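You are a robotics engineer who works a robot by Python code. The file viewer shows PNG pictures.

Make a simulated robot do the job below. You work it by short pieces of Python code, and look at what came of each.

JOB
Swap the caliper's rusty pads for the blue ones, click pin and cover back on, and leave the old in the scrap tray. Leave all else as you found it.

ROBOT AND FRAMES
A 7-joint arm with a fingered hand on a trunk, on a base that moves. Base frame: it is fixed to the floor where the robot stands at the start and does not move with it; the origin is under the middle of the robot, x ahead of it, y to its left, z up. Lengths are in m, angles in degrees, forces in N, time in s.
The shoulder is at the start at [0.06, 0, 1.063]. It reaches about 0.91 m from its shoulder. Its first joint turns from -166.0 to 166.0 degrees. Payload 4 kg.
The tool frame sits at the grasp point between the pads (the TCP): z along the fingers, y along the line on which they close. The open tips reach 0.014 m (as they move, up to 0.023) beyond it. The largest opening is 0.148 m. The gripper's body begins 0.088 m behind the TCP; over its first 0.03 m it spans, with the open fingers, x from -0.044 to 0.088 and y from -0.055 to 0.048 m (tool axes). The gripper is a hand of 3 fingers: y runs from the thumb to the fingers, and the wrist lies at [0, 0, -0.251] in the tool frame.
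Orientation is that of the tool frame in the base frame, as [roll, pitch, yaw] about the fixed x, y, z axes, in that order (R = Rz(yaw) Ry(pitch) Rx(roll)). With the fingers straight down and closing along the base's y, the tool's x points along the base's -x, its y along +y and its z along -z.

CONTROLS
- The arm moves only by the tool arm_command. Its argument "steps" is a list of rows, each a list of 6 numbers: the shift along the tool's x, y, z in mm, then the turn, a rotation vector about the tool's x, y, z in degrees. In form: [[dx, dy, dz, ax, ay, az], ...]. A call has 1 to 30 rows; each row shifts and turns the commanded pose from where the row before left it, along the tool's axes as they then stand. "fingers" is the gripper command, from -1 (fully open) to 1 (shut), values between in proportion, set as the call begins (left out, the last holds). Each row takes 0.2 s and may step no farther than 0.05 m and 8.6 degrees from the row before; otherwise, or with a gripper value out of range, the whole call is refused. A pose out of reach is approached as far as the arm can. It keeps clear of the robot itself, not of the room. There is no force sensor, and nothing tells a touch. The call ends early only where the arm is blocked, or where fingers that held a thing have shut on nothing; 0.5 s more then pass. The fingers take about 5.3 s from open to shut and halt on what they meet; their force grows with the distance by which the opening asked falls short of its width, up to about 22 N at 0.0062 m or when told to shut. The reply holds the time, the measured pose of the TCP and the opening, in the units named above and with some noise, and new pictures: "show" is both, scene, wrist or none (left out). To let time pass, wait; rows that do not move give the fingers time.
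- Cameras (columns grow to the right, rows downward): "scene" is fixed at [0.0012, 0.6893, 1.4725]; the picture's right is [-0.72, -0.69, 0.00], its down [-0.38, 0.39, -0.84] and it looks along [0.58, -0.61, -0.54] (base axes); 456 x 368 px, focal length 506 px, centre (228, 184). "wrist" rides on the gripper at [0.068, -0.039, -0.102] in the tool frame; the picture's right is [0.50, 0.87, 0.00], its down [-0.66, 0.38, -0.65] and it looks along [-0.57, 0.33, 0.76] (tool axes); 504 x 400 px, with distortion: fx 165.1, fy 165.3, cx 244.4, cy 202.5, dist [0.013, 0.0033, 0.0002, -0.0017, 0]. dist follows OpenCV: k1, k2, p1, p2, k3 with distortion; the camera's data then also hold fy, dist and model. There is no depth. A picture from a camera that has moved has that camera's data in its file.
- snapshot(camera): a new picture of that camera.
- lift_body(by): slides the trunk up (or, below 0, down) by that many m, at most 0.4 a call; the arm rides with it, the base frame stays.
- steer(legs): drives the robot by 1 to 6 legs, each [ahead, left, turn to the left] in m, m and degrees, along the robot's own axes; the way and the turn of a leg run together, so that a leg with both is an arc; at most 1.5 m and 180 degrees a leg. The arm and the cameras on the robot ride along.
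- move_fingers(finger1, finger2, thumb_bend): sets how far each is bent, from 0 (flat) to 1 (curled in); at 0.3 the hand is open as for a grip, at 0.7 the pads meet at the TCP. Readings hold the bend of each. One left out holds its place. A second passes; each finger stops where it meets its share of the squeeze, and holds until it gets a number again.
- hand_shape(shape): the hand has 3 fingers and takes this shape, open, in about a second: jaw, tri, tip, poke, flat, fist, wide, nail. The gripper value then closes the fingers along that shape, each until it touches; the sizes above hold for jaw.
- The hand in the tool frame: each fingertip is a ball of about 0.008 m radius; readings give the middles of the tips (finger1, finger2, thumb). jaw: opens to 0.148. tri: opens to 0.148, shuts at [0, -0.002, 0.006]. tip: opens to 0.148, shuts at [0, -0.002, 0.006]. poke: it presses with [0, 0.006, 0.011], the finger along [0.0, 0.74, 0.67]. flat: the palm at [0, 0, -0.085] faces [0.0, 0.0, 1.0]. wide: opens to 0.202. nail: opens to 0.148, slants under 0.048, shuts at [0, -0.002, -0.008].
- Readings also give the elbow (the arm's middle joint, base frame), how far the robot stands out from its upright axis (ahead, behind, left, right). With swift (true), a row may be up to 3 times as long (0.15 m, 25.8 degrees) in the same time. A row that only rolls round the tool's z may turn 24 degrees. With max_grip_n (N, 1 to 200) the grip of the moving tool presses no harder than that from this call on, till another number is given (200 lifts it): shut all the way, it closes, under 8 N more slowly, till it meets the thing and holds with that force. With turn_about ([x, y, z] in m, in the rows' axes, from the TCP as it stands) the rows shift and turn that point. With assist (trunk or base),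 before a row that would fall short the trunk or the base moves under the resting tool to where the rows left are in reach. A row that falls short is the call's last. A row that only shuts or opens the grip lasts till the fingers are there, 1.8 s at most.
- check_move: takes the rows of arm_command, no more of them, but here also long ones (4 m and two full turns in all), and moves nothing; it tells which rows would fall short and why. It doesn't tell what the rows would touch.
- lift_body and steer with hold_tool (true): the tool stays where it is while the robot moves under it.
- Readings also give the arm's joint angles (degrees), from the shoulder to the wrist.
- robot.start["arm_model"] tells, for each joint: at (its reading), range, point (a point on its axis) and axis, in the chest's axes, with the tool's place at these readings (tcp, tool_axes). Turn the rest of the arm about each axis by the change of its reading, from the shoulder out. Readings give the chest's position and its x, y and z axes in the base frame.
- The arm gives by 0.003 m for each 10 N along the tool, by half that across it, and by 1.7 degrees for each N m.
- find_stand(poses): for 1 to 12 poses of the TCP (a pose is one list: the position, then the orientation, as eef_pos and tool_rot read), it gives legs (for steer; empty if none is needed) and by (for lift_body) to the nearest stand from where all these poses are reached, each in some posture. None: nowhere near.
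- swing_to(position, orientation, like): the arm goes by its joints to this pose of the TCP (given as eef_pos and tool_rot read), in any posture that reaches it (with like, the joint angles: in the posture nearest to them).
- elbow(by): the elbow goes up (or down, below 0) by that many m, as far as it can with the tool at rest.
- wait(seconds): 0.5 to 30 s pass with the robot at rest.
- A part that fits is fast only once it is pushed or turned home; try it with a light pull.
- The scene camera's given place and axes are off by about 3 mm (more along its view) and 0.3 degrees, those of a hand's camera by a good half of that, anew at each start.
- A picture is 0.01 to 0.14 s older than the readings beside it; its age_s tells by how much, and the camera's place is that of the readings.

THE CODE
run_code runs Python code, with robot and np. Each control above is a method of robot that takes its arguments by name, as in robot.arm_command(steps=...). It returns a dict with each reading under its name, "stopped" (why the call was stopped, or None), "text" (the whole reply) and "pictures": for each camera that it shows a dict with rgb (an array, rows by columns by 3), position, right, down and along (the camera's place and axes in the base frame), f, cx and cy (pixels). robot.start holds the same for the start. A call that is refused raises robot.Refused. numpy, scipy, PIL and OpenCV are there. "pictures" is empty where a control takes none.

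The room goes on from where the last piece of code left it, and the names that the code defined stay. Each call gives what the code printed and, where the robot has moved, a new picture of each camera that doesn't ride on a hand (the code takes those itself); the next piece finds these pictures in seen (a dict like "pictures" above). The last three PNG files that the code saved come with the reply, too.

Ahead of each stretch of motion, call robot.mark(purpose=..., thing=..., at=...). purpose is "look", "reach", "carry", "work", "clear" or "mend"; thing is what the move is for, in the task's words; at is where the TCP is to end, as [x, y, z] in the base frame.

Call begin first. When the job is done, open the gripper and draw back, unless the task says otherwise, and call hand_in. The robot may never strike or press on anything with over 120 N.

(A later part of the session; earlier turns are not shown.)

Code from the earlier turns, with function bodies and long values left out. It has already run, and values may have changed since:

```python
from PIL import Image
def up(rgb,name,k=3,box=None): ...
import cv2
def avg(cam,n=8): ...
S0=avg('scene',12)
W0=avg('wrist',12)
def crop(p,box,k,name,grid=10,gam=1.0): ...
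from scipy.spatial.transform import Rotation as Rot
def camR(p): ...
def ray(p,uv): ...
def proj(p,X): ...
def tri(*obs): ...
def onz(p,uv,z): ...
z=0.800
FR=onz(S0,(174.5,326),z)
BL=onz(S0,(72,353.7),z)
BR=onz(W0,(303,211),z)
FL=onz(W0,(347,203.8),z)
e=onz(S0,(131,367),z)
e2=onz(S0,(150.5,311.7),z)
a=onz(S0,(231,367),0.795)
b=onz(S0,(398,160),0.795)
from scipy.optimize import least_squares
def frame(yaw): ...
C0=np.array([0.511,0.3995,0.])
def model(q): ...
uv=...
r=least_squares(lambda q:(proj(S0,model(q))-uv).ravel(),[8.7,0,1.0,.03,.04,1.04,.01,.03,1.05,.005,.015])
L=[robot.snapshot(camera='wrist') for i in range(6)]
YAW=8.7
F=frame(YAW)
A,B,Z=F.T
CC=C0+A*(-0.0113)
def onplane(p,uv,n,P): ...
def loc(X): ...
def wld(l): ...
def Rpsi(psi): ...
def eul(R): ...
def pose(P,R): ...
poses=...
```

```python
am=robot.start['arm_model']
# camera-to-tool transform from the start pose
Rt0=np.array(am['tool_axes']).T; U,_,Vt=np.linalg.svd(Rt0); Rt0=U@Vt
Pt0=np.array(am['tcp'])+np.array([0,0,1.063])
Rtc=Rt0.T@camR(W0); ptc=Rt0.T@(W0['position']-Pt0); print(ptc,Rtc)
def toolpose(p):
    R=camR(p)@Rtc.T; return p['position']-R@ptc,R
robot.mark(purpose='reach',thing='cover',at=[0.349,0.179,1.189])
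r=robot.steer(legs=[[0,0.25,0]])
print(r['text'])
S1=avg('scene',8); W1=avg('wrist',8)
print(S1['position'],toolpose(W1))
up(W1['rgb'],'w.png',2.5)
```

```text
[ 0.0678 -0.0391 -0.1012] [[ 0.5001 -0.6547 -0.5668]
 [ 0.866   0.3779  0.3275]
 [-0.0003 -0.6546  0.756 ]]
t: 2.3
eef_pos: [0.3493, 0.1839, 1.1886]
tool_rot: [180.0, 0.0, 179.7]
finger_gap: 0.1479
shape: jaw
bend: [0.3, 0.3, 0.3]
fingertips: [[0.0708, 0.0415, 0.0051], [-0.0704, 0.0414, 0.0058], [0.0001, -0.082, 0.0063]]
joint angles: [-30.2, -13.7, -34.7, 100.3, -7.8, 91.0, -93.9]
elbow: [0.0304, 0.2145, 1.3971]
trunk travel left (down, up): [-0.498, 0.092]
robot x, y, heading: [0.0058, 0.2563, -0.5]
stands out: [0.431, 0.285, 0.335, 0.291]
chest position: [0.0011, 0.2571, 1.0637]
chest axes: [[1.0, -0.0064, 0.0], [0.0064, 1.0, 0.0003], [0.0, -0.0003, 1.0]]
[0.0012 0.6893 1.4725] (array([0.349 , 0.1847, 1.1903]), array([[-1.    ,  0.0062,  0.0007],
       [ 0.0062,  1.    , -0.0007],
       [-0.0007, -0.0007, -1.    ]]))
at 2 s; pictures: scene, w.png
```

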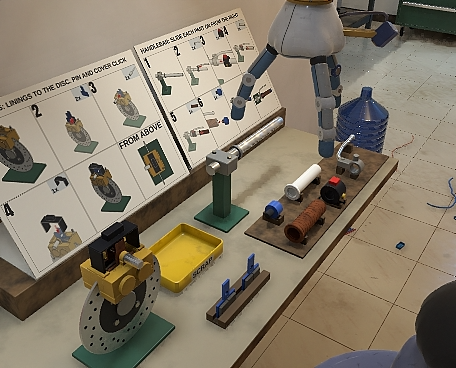

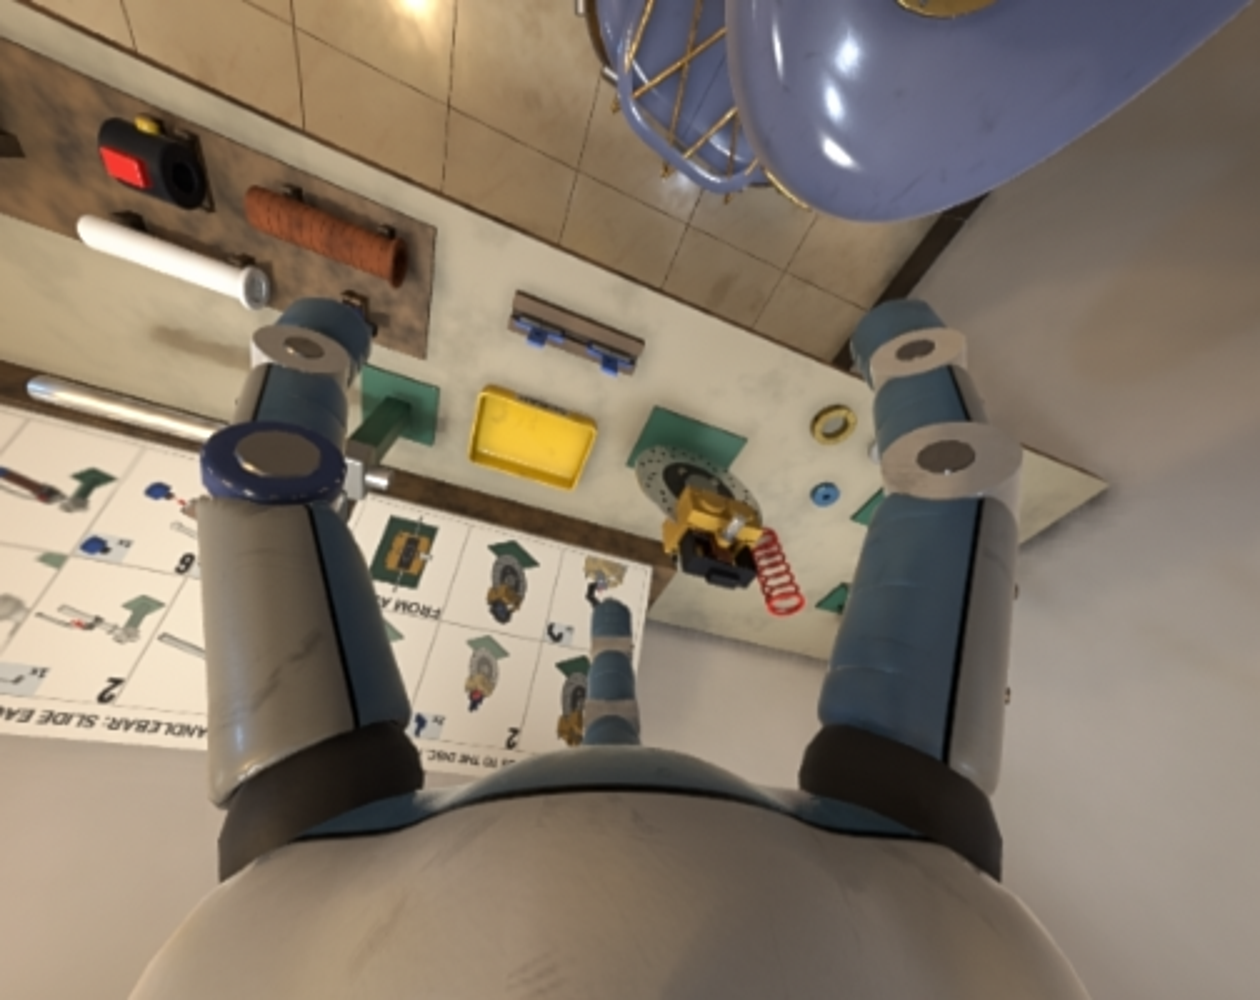

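```python
def box_edges(lo,hi):
    E=[]
    for ax in range(3):
        o=[i for i in range(3) if i!=ax]
        for s in (0,1):
            for t in (0,1):
                p=[0,0,0];p[o[0]]=(lo,hi)[s][o[0]];p[o[1]]=(lo,hi)[t][o[1]]
                q=list(p);p[ax]=lo[ax];q[ax]=hi[ax];E.append(np.array([p,q],float))
    return E
def rect(lo,hi,z): return [np.array([(lo[0],lo[1],z),(hi[0],lo[1],z),(hi[0],hi[1],z),(lo[0],hi[1],z),(lo[0],lo[1],z)])]
def circ(c,r,n=24):
    t=np.linspace(0,2*np.pi,n+1); return [np.array(c)+np.stack([0*t,r*np.cos(t),r*np.sin(t)],1)]
def overlay(p,box,k,name,lines,gam=0.7,col=(0,255,255),grid=10):
    im=crop(p,box,k,name,gam=gam,grid=grid)
    for L in lines:
        q=(proj(p,L)-np.array(box[:2])+0.5)*k
        cv2.polylines(im,[np.round((q-0.5)*16).astype(np.int32)],False,col,1,cv2.LINE_AA,4)
    Image.fromarray(im).save(name); return im
M=rect((-.0317,-.0405),(.0317,.0405),.9844)+rect((-.0125,-.035),(.0125,.035),1.0266)+rect((-.0047,-.0155),(.0047,.0155),1.037)+circ((-.0475,0,.996),.0055)
overlay(W1,(250,170,330,250),12,'a.png',[wld(m) for m in M])
crop(W1,(185,105,265,200),11,'b.png')
print(onz(W1,(333,170),0.80),onz(W1,(329,197),0.80),onz(W1,(303,216),0.795))
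```

```text
[0.3789 0.5467 0.8   ] [0.4676 0.6273 0.8   ] [0.5983 0.6182 0.795 ]
at 2 s; pictures: a.png, b.png
```

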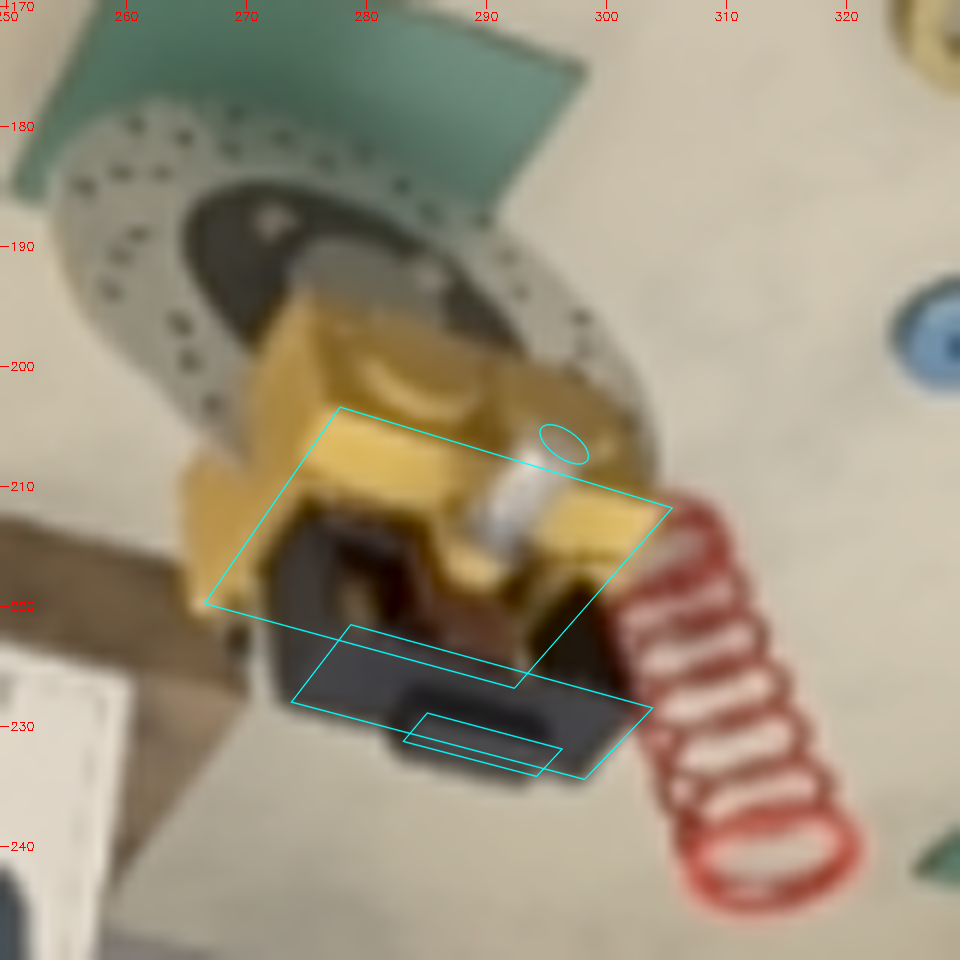

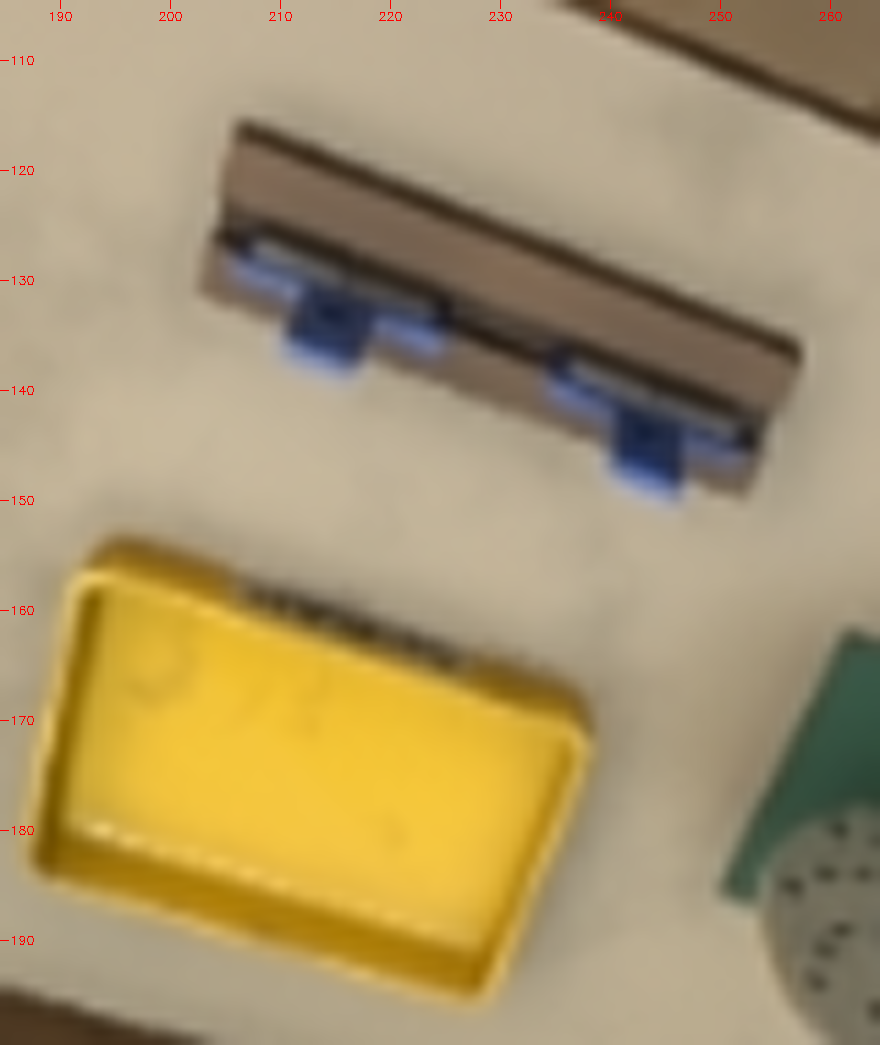

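```python
from scipy.spatial.transform import Slerp
class St: pass
st=St(); st.P=np.array([0.3492,0.1843,1.1888]); st.R=Rpsi(89.65); st.last=r; st.log=[]
def rows_for(poses,P=None,R=None):
    P=st.P if P is None else P; R=st.R if R is None else R; rows=[]
    for Q,S in poses:
        d=R.T@(Q-P)*1000; a=np.degrees(Rot.from_matrix(R.T@S).as_rotvec())
        rows.append([float(v) for v in list(d)+list(a)]); P,R=Q,S
    return rows
def plan(wps,blend=0.03,rot=8.3):
    # wps: list of (P,R,step) ; corners are rounded
    pts=[(st.P,st.R,wps[0][2])]+[(np.array(w[0],float),w[1],w[2]) for w in wps]
    def lerp(a,b,t):
        dr=Rot.from_matrix(a[1].T@b[1]).as_rotvec()
        return (a[0]+(b[0]-a[0])*t,a[1]@Rot.from_rotvec(dr*t).as_matrix())
    dense=[(st.P,st.R,wps[0][2])]; cur=pts[0]
    for i in range(1,len(pts)):
        if i<len(pts)-1:
            l1=np.linalg.norm(pts[i][0]-pts[i-1][0]); l2=np.linalg.norm(pts[i+1][0]-pts[i][0])
            bl=wps[i-1][3] if len(wps[i-1])>3 else blend
            d=min(bl,l1*0.5,l2*0.5)
            a=lerp(pts[i-1],pts[i],1-d/max(l1,1e-9)); b=lerp(pts[i],pts[i+1],d/max(l2,1e-9))
            for t in np.linspace(0,1,41)[1:]: dense.append(lerp(cur,a,t)+(pts[i][2],))
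            for t in np.linspace(0,1,21)[1:]: dense.append(lerp(lerp(a,pts[i],t),lerp(pts[i],b,t),t)+(pts[i][2]*(1-t)+pts[i+1][2]*t,))
            cur=b
        else:
            for t in np.linspace(0,1,41)[1:]: dense.append(lerp(cur,pts[i],t)+(pts[i][2],))
    c=[0]
    for a,b in zip(dense[:-1],dense[1:]):
        c.append(c[-1]+max(np.linalg.norm(b[0]-a[0])/b[2],np.degrees(Rot.from_matrix(a[1].T@b[1]).magnitude())/rot,1e-9))
    T=c[-1]
    if T>2:
        n=int(np.ceil(T+1)); w=np.ones(n); w[0]=w[-1]=0.5
    else:
        n=max(1,int(np.ceil(T-1e-6))); w=np.ones(n)
    out=[]
    for s in np.cumsum(w)/w.sum()*T:
        j=min(max(np.searchsorted(c,s),1),len(c)-1); out.append(lerp(dense[j-1],dense[j],min(1,(s-c[j-1])/(c[j]-c[j-1]))))
    return out
def report(r):
    R=Rot.from_euler('xyz',r['tool_rot'],degrees=True).as_matrix()
    print('t',r['t'],'stop',r['stopped'],'loc',loc(r['eef_pos'])*1000,'err mm',(np.array(r['eef_pos'])-st.P)@F*1000,'rot err',np.degrees(Rot.from_matrix(R@st.R.T).as_rotvec()@F).round(2))
    print('  gap',r['finger_gap'],'bend',r['bend'],'tips',(np.array(r['fingertips'])*1000).round(1).tolist(),'q',r['joint angles'],'trunk',r['trunk travel left (down, up)'])
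def run(poses,**kw):
    for i in range(0,len(poses),30):
        ch=poses[i:i+30]
        r=robot.arm_command(steps=rows_for(ch),**kw)
        st.P,st.R=ch[-1]; st.last=r; st.log.append((st.P,st.R,r))
        if r['stopped']: print(r['text']); break
    report(r); return r
def go(wps,blend=0.03,**kw): return run(plan(wps,blend),**kw)
def chk(wps,blend=0.03): print(robot.check_move(steps=rows_for(plan(wps,blend))[:30])['text'])
def fv(gap): return float(np.clip(1-2*gap/0.148,-1,1))
T=wld((0.001,0,1.075)); wp=[(T,Rpsi(8.7),0.03)]
chk(wp)
robot.mark(purpose='reach',thing='cover',at=T.tolist())
r=go(wp,fingers=fv(0.062))
S2=avg('scene',6); W2=avg('wrist',6)
print(loc(toolpose(W2)[0]))
up(W2['rgb'],'w.png',2.5)
overlay(W2,(180,100,310,230),8,'a.png',[wld(m) for m in M])
crop(S2,(30,90,200,300),5,'b.png')
```

```text
every row is in reach
fingertips at the last pose, as now bent (base frame): [[0.53, 0.475, 1.069], [0.552, 0.334, 1.069], [0.419, 0.386, 1.069]]
t 5.0 stop None loc [   1.6289    0.2659 1072.3   ] err mm [ 0.6289  0.2659 -2.7   ] rot err [ 0.  -0.   0.1]
  gap 0.0624 bend [0.53, 0.53, 0.53] tips [[33.8, 20.1, 6.3], [-33.8, 20.4, 5.2], [0.4, -39.8, 5.5]] q [-36.0, 19.8, -23.5, 86.1, 8.0, 75.8, 2.5] trunk [-0.498, 0.092]
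[0.003  0.     1.0744]
at 5 s; pictures: scene, w.png, a.png, b.png
```

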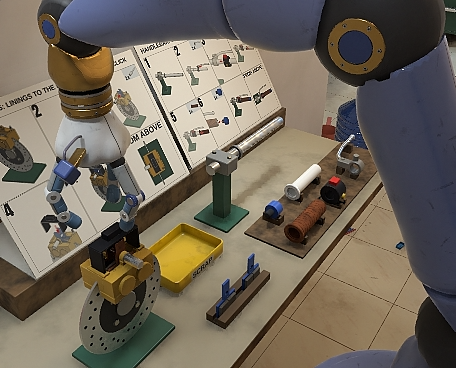

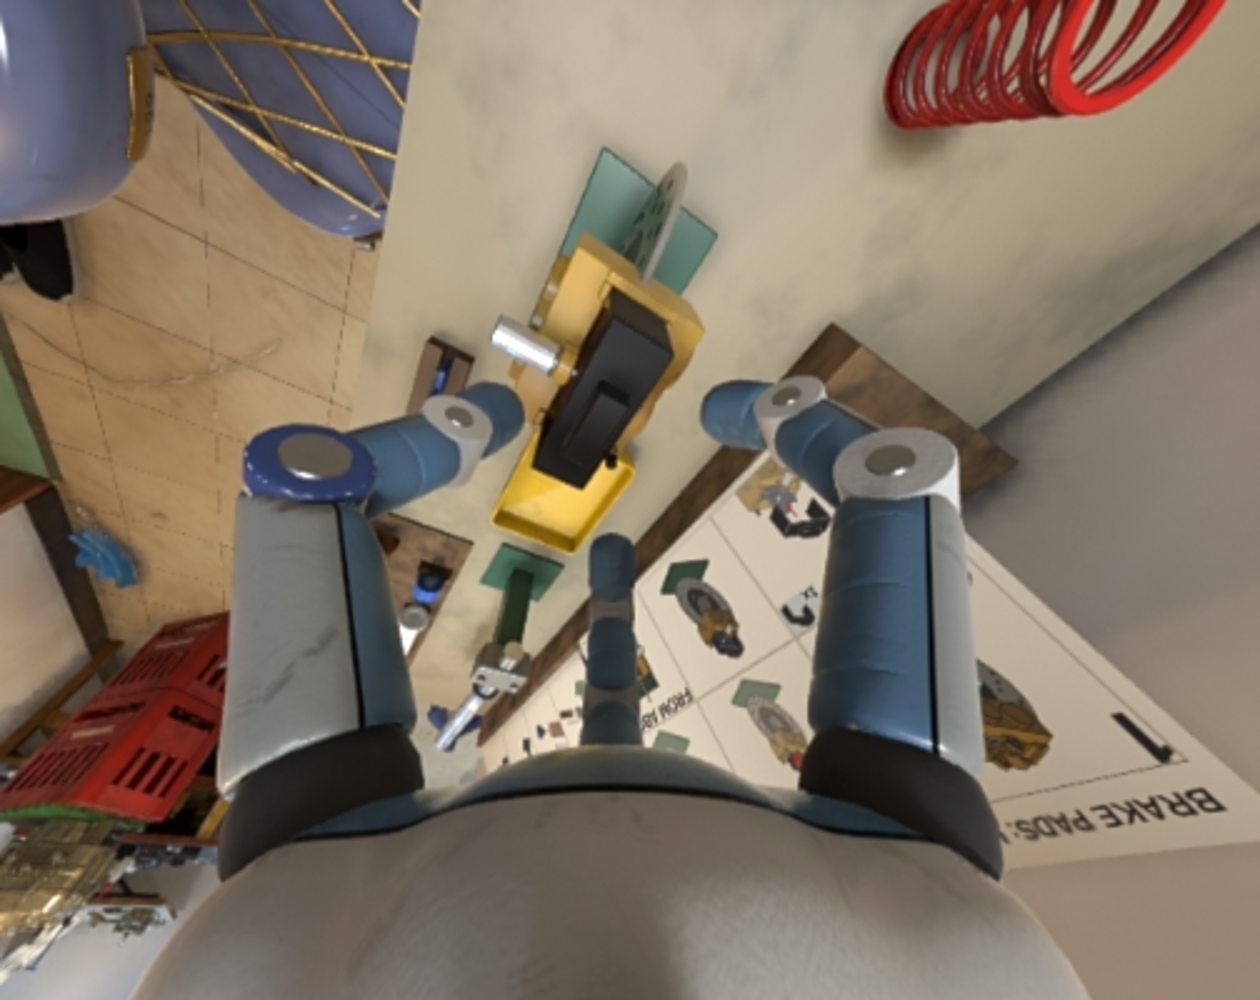

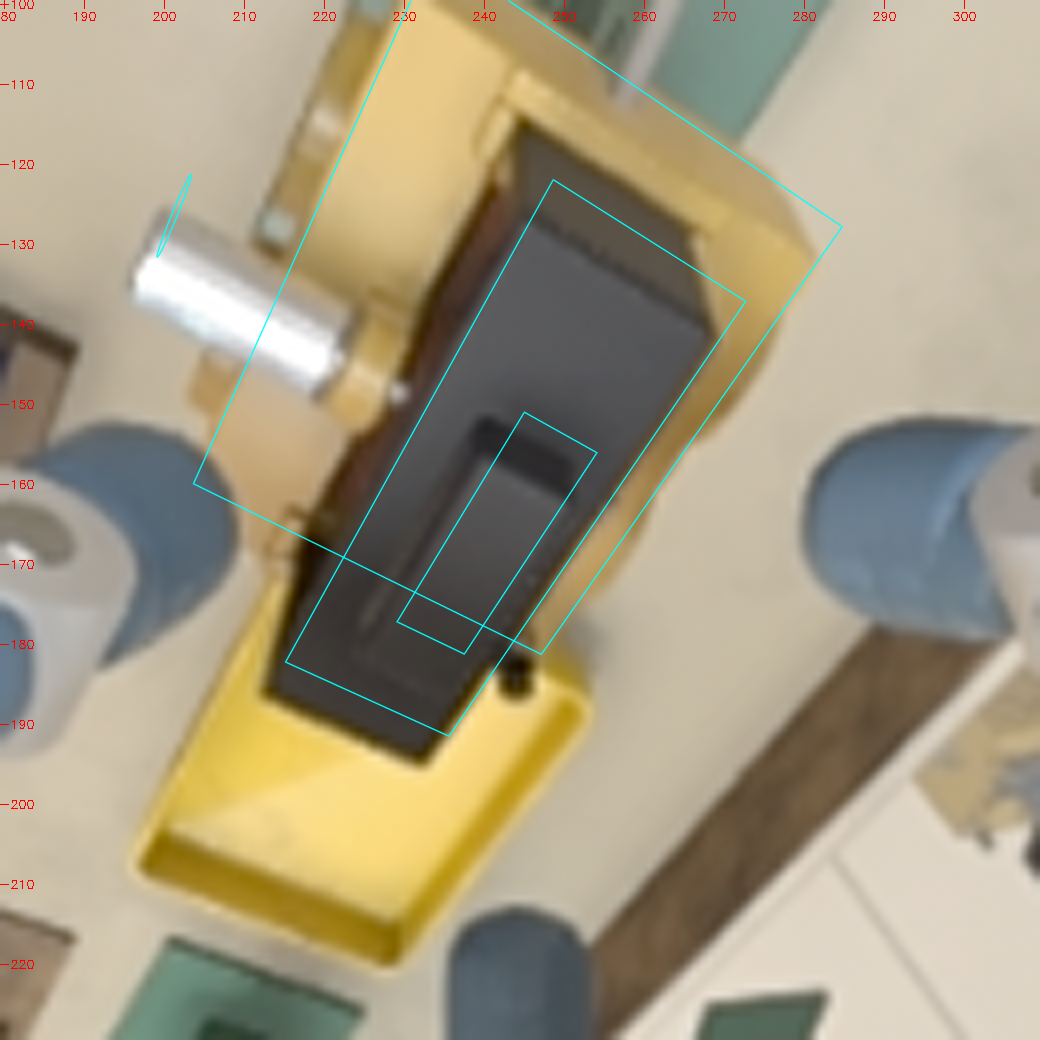

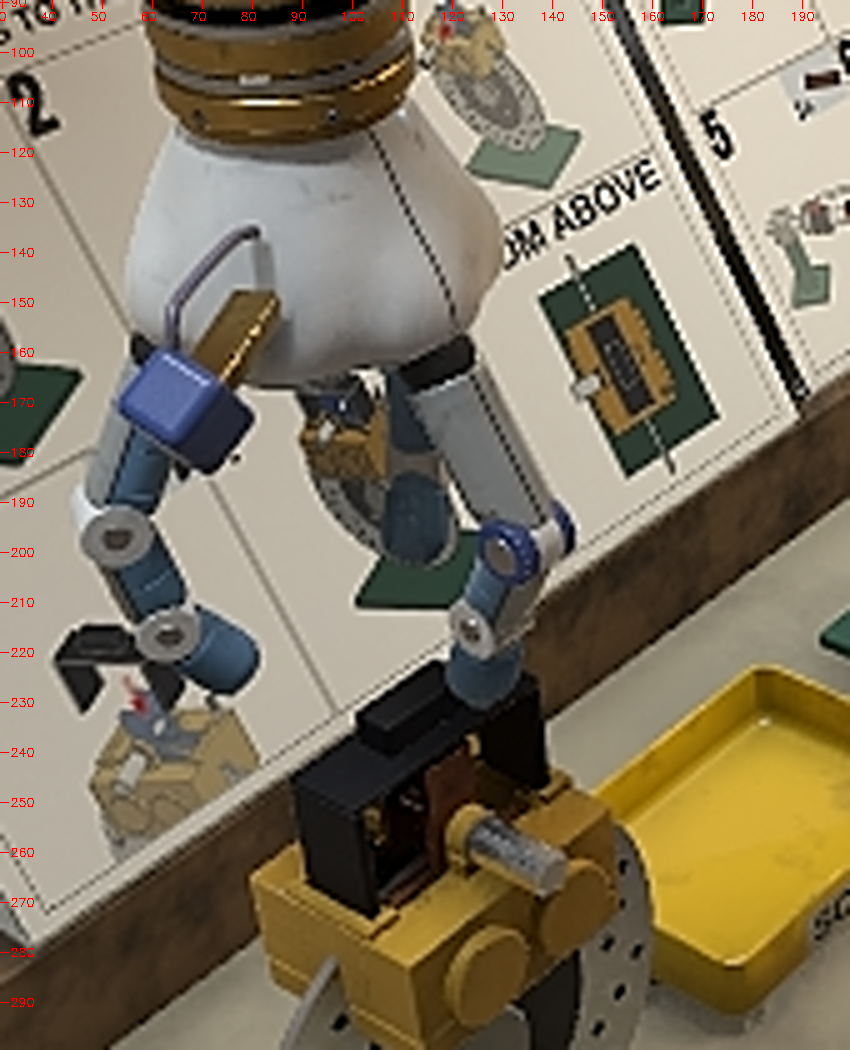

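```python
def fk(q):
    P=np.array(am['tcp']); R=Rt0.copy()
    for i in range(6,-1,-1):
        ax=np.array(am['axis'][i]); ax/=np.linalg.norm(ax); Ri=Rot.from_rotvec(ax*np.radians(q[i]-am['at'][i])).as_matrix(); p=np.array(am['point'][i])
        P=p+Ri@(P-p); R=Ri@R
    return P,R
for i in range(3):
    r=robot.wait(seconds=0.5); p=robot.snapshot(camera='wrist')['pictures']['wrist']; P,R=toolpose(p)
    print(loc(r['eef_pos'])*1000,loc(P)*1000,np.degrees(Rot.from_matrix(R@st.R.T).as_rotvec()@F).round(2),r['tool_rot'],fk(r['joint angles'])[0],r['chest position'],r['fingertips'])
W2b=avg('wrist',6)
print(cv2.phaseCorrelate(W2['rgb'][90:200,195:290].mean(2),W2b['rgb'][90:200,195:290].mean(2)))
crop(W2b,(190,85,295,205),10,'a.png',gam=0.55)
```

```text
[   2.1383    0.2891 1072.2   ] [   3.4575    0.1862 1074.2928] [-0.    0.01  0.13] [180.0, 0.0, 98.9] [0.5014 0.1436 0.0096] [0.0012, 0.2571, 1.0637] [[0.0338, 0.0201, 0.0063], [-0.0338, 0.0204, 0.0052], [0.0004, -0.0398, 0.0055]]
[   2.0395    0.3043 1072.3   ] [   3.3628    0.1132 1074.3931] [-0.    0.01  0.15] [180.0, 0.0, 98.9] [0.5014 0.1436 0.0103] [0.0012, 0.2571, 1.0637] [[0.0338, 0.0201, 0.0063], [-0.0338, 0.0204, 0.0052], [0.0004, -0.0398, 0.0055]]
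[   2.0395    0.3043 1072.3   ] [   3.3571    0.1123 1074.2915] [-0.    0.01  0.15] [180.0, 0.0, 98.9] [0.5014 0.1436 0.0103] [0.0012, 0.2571, 1.0637] [[0.0338, 0.0201, 0.0063], [-0.0338, 0.0204, 0.0052], [0.0004, -0.0398, 0.0055]]
((-0.3689159977144314, -0.19210358463981692), 1.0200561439621825)
at 6 s; pictures: scene, a.png
```

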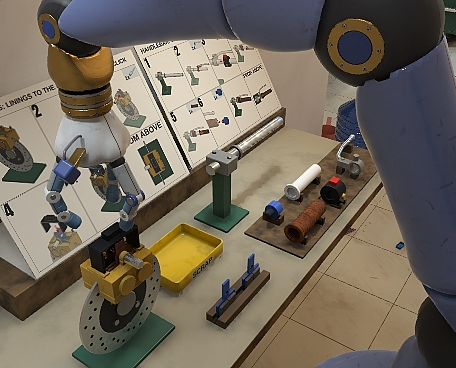

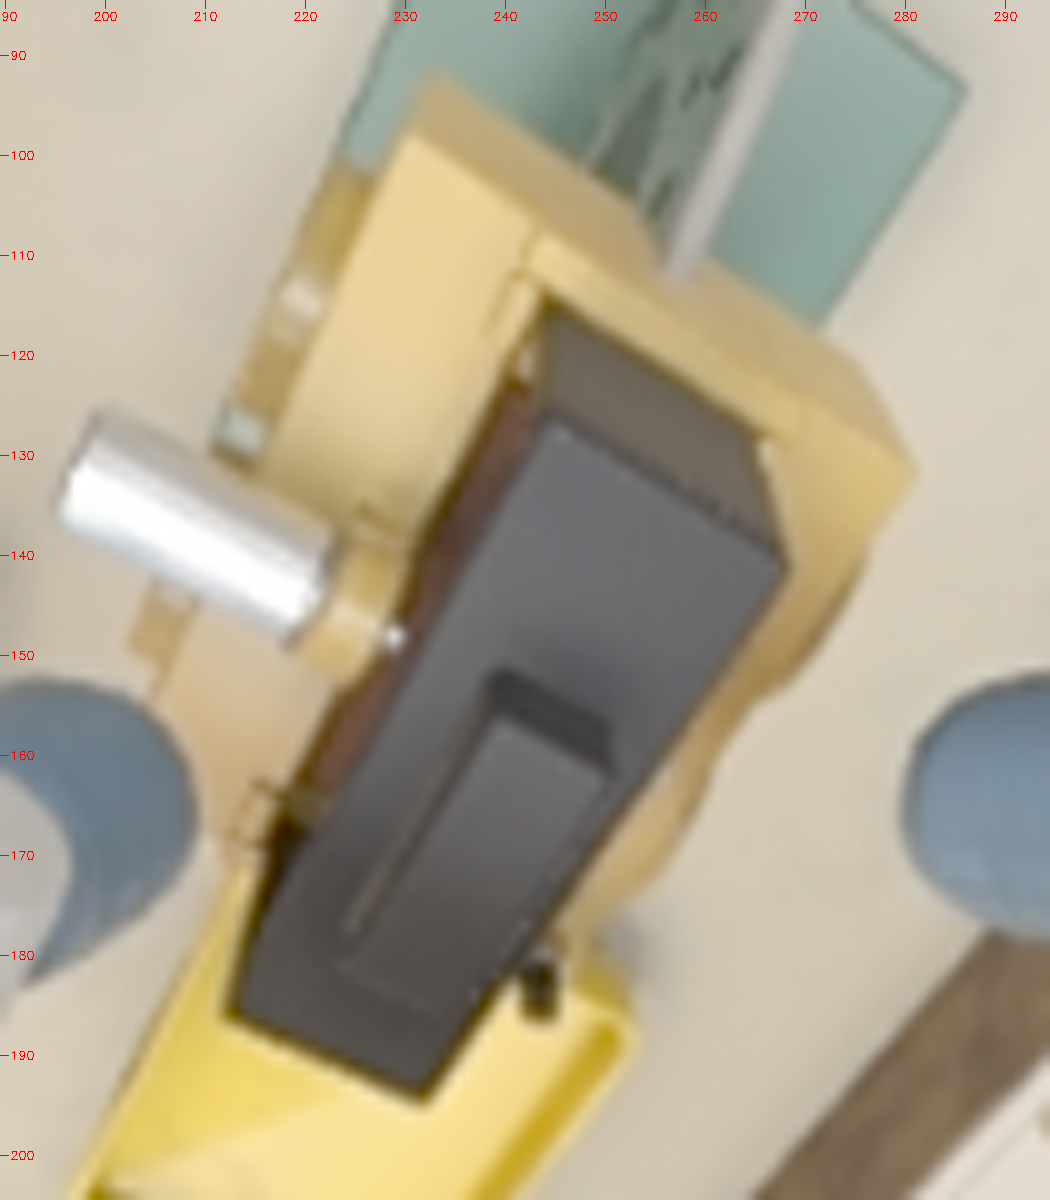

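```python
ptc=np.array([0.0678,-0.0391,-0.102])
def sph(p,c,r,n=40):
    o=np.array(p['position']); d=c-o; L=np.linalg.norm(d); d=d/L
    u=np.cross(d,[0.3,0.2,1]); u/=np.linalg.norm(u); v=np.cross(d,u); t=np.linspace(0,2*np.pi,n+1)[:,None]
    return o+d*(L-r*r/L)+(u*np.cos(t)+v*np.sin(t))*r*np.sqrt(1-r*r/L/L)
def tipsw(p,r):
    P,R=toolpose(p); return P+np.array(r['fingertips'])@R.T
tw=tipsw(W2b,r)
overlay(W2b,(150,135,340,260),6,'a.png',[sph(W2b,c,0.008) for c in tw])
S2=avg('scene',6)
overlay(S2,(45,170,150,240),11,'b.png',[sph(S2,c,0.008) for c in tw])
crop(W2b,(150,45,300,250),5,'c.png',gam=0.8)
```

```text
at 6 s; pictures: a.png, b.png, c.png
```

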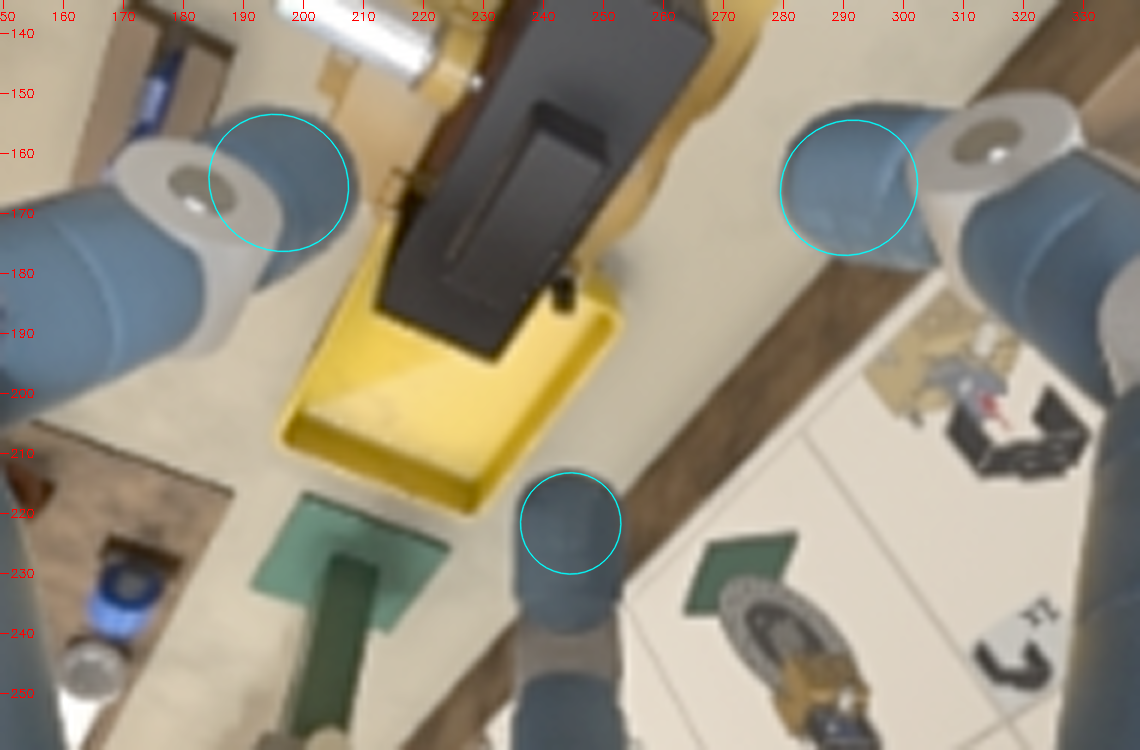

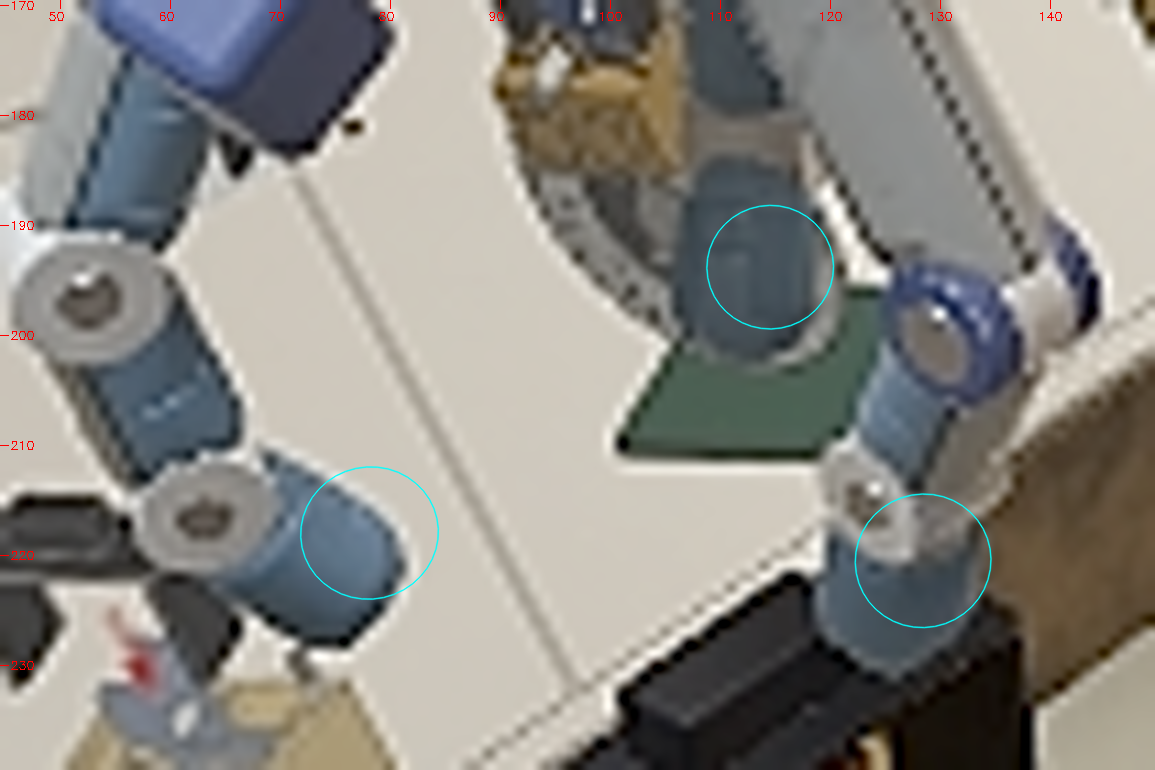

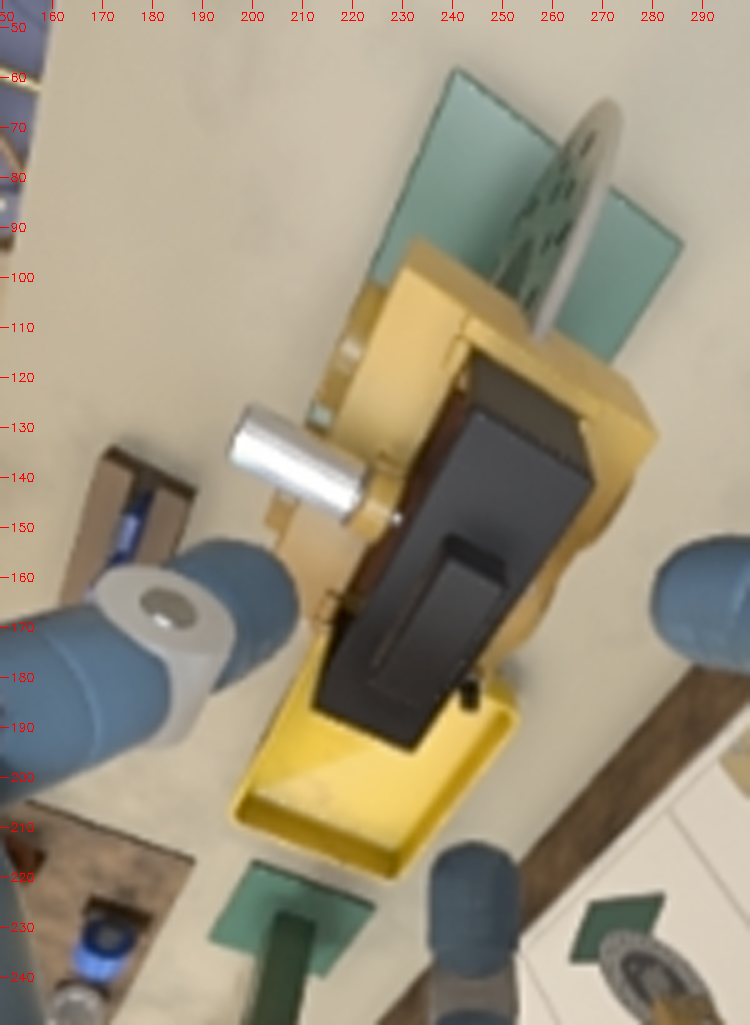

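```python
def moved(p,dt,dr,local=False):
    q=dict(p); R=camR(p)
    q['position']=np.array(p['position'])+(R@dt if local else dt)
    R=R@Rot.from_rotvec(np.radians(dr)).as_matrix()
    q['right'],q['down'],q['along']=R.T; return q
names=['cx','cy','yaw','zb','wb','lb','zc','wc','lc','zk','wk','lk','zp','ah','ag','zg','pa0','pa1','pl']
q0=dict(cx=.4998,cy=.3978,yaw=8.7,zb=.9844,wb=.0317,lb=.0405,zc=1.0266,wc=.0125,lc=.035,zk=1.036,wk=.005,lk=.0155,zp=.996,ah=-.0475,ag=-.021,zg=.8,pa0=-.037,pa1=.059,pl=.069)
def pts(d):
    g=St(); g.__dict__.update(d); o={}
    for nm,w,l,z in [('b',g.wb,g.lb,g.zb),('c',g.wc,g.lc,g.zc),('k',g.wk,g.lk,g.zk),('kb',g.wk,g.lk,g.zc),('cb',g.wc,g.lc,g.zb)]:
        for s,(i,j) in dict(FL=(-1,1),FR=(-1,-1),BL=(1,1),BR=(1,-1)).items(): o[nm+s]=(i*w,j*l,z)
    o['he']=(g.ah,0,g.zp); o['hs']=(g.ag,0,g.zp)
    o['gFL']=(g.pa0,g.pl,g.zg);o['gFR']=(g.pa0,-g.pl,g.zg);o['gBL']=(g.pa1,g.pl,g.zg);o['gBR']=(g.pa1,-g.pl,g.zg)
    Fm=frame(g.yaw); return {k:np.array([g.cx,g.cy,0])+Fm@np.array(v) for k,v in o.items()}
free0=dict(rFL=(.411,.266,.81),rFR=(.434,.117,.81),rBL=(.449,.273,.81),pR=(.45,.156,.866),pL=(.438,.235,.866),hFL=(.588,.074,.8),brd=(.559,.05,.8))
obs={'S':(S0,dict(bFL=(111.5,283),bFR=(151.3,251),bBL=(79.5,265),cFL=(101,252.5),cBL=(88.3,245),cFR=(137,226.3),cBR=(125,219.7),kFL=(106.5,235.7),kBL=(100.8,233),kFR=(122.7,224.3),kBR=(117,221.5),kbFL=(107,241),kbFR=(123.2,229.8),cbFL=(103.3,273),cbBL=(90.8,265.7),he=(140,264.7),gFR=(174.5,326),gBL=(72,353.7),rFL=(224.3,322.3),rFR=(269.3,272),rBL=(205.7,313),pR=(250.8,255.7),pL=(225.3,281.3),hFL=(226.5,230.7),brd=(244.3,232),t0=(74.5,221.5),t1=(112,196.3),t2=(125.3,224.3))),
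 'W0':(W0,dict(gFR=(318,193.8),gBR=(303,211),gFL=(347,203.8),rFR=(281.3,160.8),rFL=(320.8,176.5),pR=(291.5,180),pL=(313.3,187.8),hFL=(245.2,188),brd=(243.4,179.2))),
 'W1':(W1,dict(gFR=(261.7,162.3),gBR=(250.2,185.3),gFL=(298.3,175.6),rFR=(206,116.8),rFL=(257.3,137.5),rBL=(252.6,149.6),pR=(213.5,137),pL=(243.3,148.2),bFR=(277,203.8),cBR=(272.6,228.3),cBL=(297.5,235))),
 'W2':(W2b,dict(bFL=(230.5,98),bBL=(281,131.7),cFL=(244,126.5),cBL=(268.3,141.3),cFR=(211.7,186.2),cBR=(232.2,195.2),kFL=(239.5,156.3),kBL=(250.7,162.3),kFR=(223,181),kbFL=(239.3,151),kbBL=(250,156.7),cbFL=(244.2,114),cbBL=(266,127.5),he=(197.6,130.7),hs=(220.8,143),gBL=(286,93.3),gFL=(241,58.3),rFL=(171,134.7),rBL=(187.7,143.7),hFL=(200.2,217),brd=(188.3,216.8),t0=(291.3,164.5),t1=(244.3,221.3),t2=(196.8,164.8)))}
tips2=np.array(r['fingertips'])
def unpack(x):
    d=dict(zip(names,x[:len(names)])); i=len(names); fr={}
    for k in free0: fr[k]=x[i:i+3]; i+=3
    return d,fr,x[i:i+6],x[i+6:i+12],x[i+12:].reshape(-1,6)
def res(x,verbose=False):
    d,fr,ds,dw,dp=unpack(x); P=pts(d); P.update(fr); out=[]
    for j in range(3): P['t%d'%j]=tw[j]+dp[2,:3]
    for n,(k,(p,o)) in enumerate(obs.items()):
        c=moved(p,ds[:3],ds[3:],True) if k=='S' else moved(moved(p,dp[n-1,:3],dp[n-1,3:]),dw[:3],dw[3:],True)
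        e=proj(c,[P[m] for m in o])-np.array(list(o.values())); out.append(e.ravel()/0.4)
        if verbose: print(k,{m:tuple(v.round(1).tolist()) for m,v in zip(o,e)})
    out+= [ds[:3]/np.array([.003,.003,.005]),ds[3:]/.3,dw[:3]/.0017,dw[3:]/.17,(dp[:,:3]/.0008).ravel(),(dp[:,3:]/.05).ravel()]
    return np.concatenate(out)
x0=np.concatenate([[q0[n] for n in names],np.ravel(list(free0.values())),np.zeros(12+18)])
sol=least_squares(res,x0,x_scale='jac',loss='soft_l1',f_scale=2); res(sol.x,True)
d,fr,ds,dw,dp=unpack(sol.x); sd=np.sqrt(np.diag(np.linalg.inv(sol.jac.T@sol.jac)))
print({k:(round(v,4),round(s,4)) for (k,v),s in zip(d.items(),sd)}); print(fr); print(ds,dw,dp)
```

```text
S {'bFL': (-0.4, -0.7), 'bFR': (0.3, -0.9), 'bBL': (0.2, -0.6), 'cFL': (-0.6, -0.5), 'cBL': (-0.9, 0.0), 'cFR': (0.0, -0.9), 'cBR': (-0.7, -0.4), 'kFL': (0.2, -0.1), 'kBL': (0.1, -0.4), 'kFR': (-0.1, 0.2), 'kBR': (-0.2, 0.1), 'kbFL': (0.8, 1.2), 'kbFR': (0.3, 1.1), 'cbFL': (1.1, 1.6), 'cbBL': (0.9, 1.7), 'he': (-0.1, -0.1), 'gFR': (-0.1, -0.1), 'gBL': (0.2, 0.0), 'rFL': (-0.5, 0.4), 'rFR': (0.1, 0.3), 'rBL': (-0.0, 0.2), 'pR': (-0.1, -0.1), 'pL': (-0.1, -0.0), 'hFL': (0.0, -0.0), 'brd': (0.1, -0.1), 't0': (0.1, -0.2), 't1': (-0.5, 0.5), 't2': (0.1, -0.4)}
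W0 {'gFR': (0.1, -0.1), 'gBR': (-0.2, 0.2), 'gFL': (0.1, 0.0), 'rFR': (0.2, 0.5), 'rFL': (-0.1, -0.3), 'pR': (-0.1, -0.1), 'pL': (0.0, -0.0), 'hFL': (-0.1, 0.1), 'brd': (0.0, 0.0)}
W1 {'gFR': (0.1, -0.1), 'gBR': (0.0, 0.1), 'gFL': (-0.1, -0.1), 'rFR': (-0.5, -0.0), 'rFL': (0.1, 0.1), 'rBL': (0.1, 0.0), 'pR': (0.2, -0.1), 'pL': (-0.0, -0.1), 'bFR': (-0.1, 0.1), 'cBR': (0.1, -0.1), 'cBL': (-0.0, -0.2)}
W2 {'bFL': (-0.1, -0.1), 'bBL': (0.2, 0.2), 'cFL': (0.2, 0.1), 'cBL': (0.4, 0.5), 'cFR': (-0.4, -0.2), 'cBR': (-0.2, 0.1), 'kFL': (-0.1, -0.1), 'kBL': (-0.2, -0.1), 'kFR': (1.3, 0.2), 'kbFL': (0.4, -0.4), 'kbBL': (0.1, -0.3), 'cbFL': (-0.0, 0.1), 'cbBL': (-1.5, -0.2), 'he': (0.1, -0.3), 'hs': (-0.1, 0.1), 'gBL': (0.1, 0.0), 'gFL': (0.2, -0.1), 'rFL': (-0.6, 0.8), 'rBL': (-0.1, 0.3), 'hFL': (-0.0, -0.1), 'brd': (0.1, -0.1), 't0': (-0.2, 0.8), 't1': (0.5, -0.2), 't2': (-0.3, -0.4)}
{'cx': (np.float64(0.4991), np.float64(0.0008)), 'cy': (np.float64(0.3929), np.float64(0.0007)), 'yaw': (np.float64(8.6002), np.float64(0.1946)), 'zb': (np.float64(0.9893), np.float64(0.001)), 'wb': (np.float64(0.0311), np.float64(0.0003)), 'lb': (np.float64(0.0405), np.float64(0.0003)), 'zc': (np.float64(1.0299), np.float64(0.0009)), 'wc': (np.float64(0.0126), np.float64(0.0002)), 'lc': (np.float64(0.0352), np.float64(0.0002)), 'zk': (np.float64(1.0413), np.float64(0.0009)), 'wk': (np.float64(0.0057), np.float64(0.0002)), 'lk': (np.float64(0.0151), np.float64(0.0002)), 'zp': (np.float64(0.9994), np.float64(0.001)), 'ah': (np.float64(-0.0472), np.float64(0.0004)), 'ag': (np.float64(-0.0214), np.float64(0.0005)), 'zg': (np.float64(0.8059), np.float64(0.0016)), 'pa0': (np.float64(-0.0379), np.float64(0.0006)), 'pa1': (np.float64(0.0592), np.float64(0.0007)), 'pl': (np.float64(0.0685), np.float64(0.0004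))}
{'rFL': array([0.4105, 0.2628, 0.8151]), 'rFR': array([0.4332, 0.115 , 0.8147]), 'rBL': array([0.4471, 0.2696, 0.816 ]), 'pR': array([0.4487, 0.1529, 0.8706]), 'pL': array([0.4369, 0.2316, 0.8706]), 'hFL': array([0.5857, 0.0716, 0.8062]), 'brd': array([0.5563, 0.0476, 0.8052])}
[ 0.0006 -0.0042  0.005  -0.0172  0.1852 -0.0173] [ 0.      0.0004 -0.0001 -0.0702 -0.0749 -0.0958] [[ 0.0001  0.0003  0.0002 -0.0134  0.009   0.0017]
 [-0.0003 -0.0003 -0.0003  0.0186 -0.0049 -0.0065]
 [ 0.0001  0.0002 -0.0001 -0.011  -0.0104 -0.0032]]
at 6 s; pictures: none, as the robot has not moved
```

```python
YAW=8.6; F=frame(YAW); A,B,Z=F.T; CC=np.array([d['cx'],d['cy'],0]); G=dict(d)
DS,DW=ds.copy(),dw.copy()
def scene(n=6): return moved(avg('scene',n),DS[:3],DS[3:],True)
def wrist(n=6):
    p=avg('wrist',n); P,R=toolpose(p); q=moved(p,DW[:3],DW[3:],True); q['P'],q['R']=P,R; q['cmd']=(st.P.copy(),st.R.copy()); q['r']=st.last
    print('cam-derived TCP loc',loc(P)*1000,'cmd',loc(st.P)*1000,'rot err',np.degrees(Rot.from_matrix(R@st.R.T).as_rotvec()@F).round(2)); return q
st.P=toolpose(W2b)[0]; st.R=Rpsi(8.85)
Mbody=rect((-G['wb'],-G['lb']),(G['wb'],G['lb']),G['zb'])
Mcov=rect((-G['wc'],-G['lc']),(G['wc'],G['lc']),G['zc'])+rect((-G['wk'],-G['lk']),(G['wk'],G['lk']),G['zk'])
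T=wld((0.006,0,1.0452))
robot.mark(purpose='reach',thing='cover',at=T.tolist())
r=go([(T,Rpsi(YAW),0.01)],fingers=fv(0.04))
W3=wrist(); S3=scene()
def balls(p,w): return [sph(p,c,0.008) for c in w['P']+np.array(w['r']['fingertips'])@w['R'].T]
overlay(W3,(180,110,310,250),8,'a.png',[wld(m) for m in Mbody+Mcov])
overlay(S3,(60,180,170,290),9,'b.png',balls(S3,W3))
```

```text
t 7.7 stop None loc [   4.5793    2.3198 1046.    ] err mm [-1.4207  2.3198  0.8   ] rot err [-0.  -0.  -0.3]
  gap 0.0391 bend [0.62, 0.61, 0.59] tips [[20.9, 13.2, 5.3], [-20.9, 13.4, 5.8], [0.6, -26.1, 5.0]] q [-35.6, 20.5, -23.2, 89.9, 8.4, 71.3, 2.1] trunk [-0.498, 0.092]
cam-derived TCP loc [   3.0326    1.0548 1046.5008] cmd [   6.    -0.  1045.2] rot err [ 0.02 -0.03 -0.26]
at 8 s; pictures: scene, a.png, b.png
```

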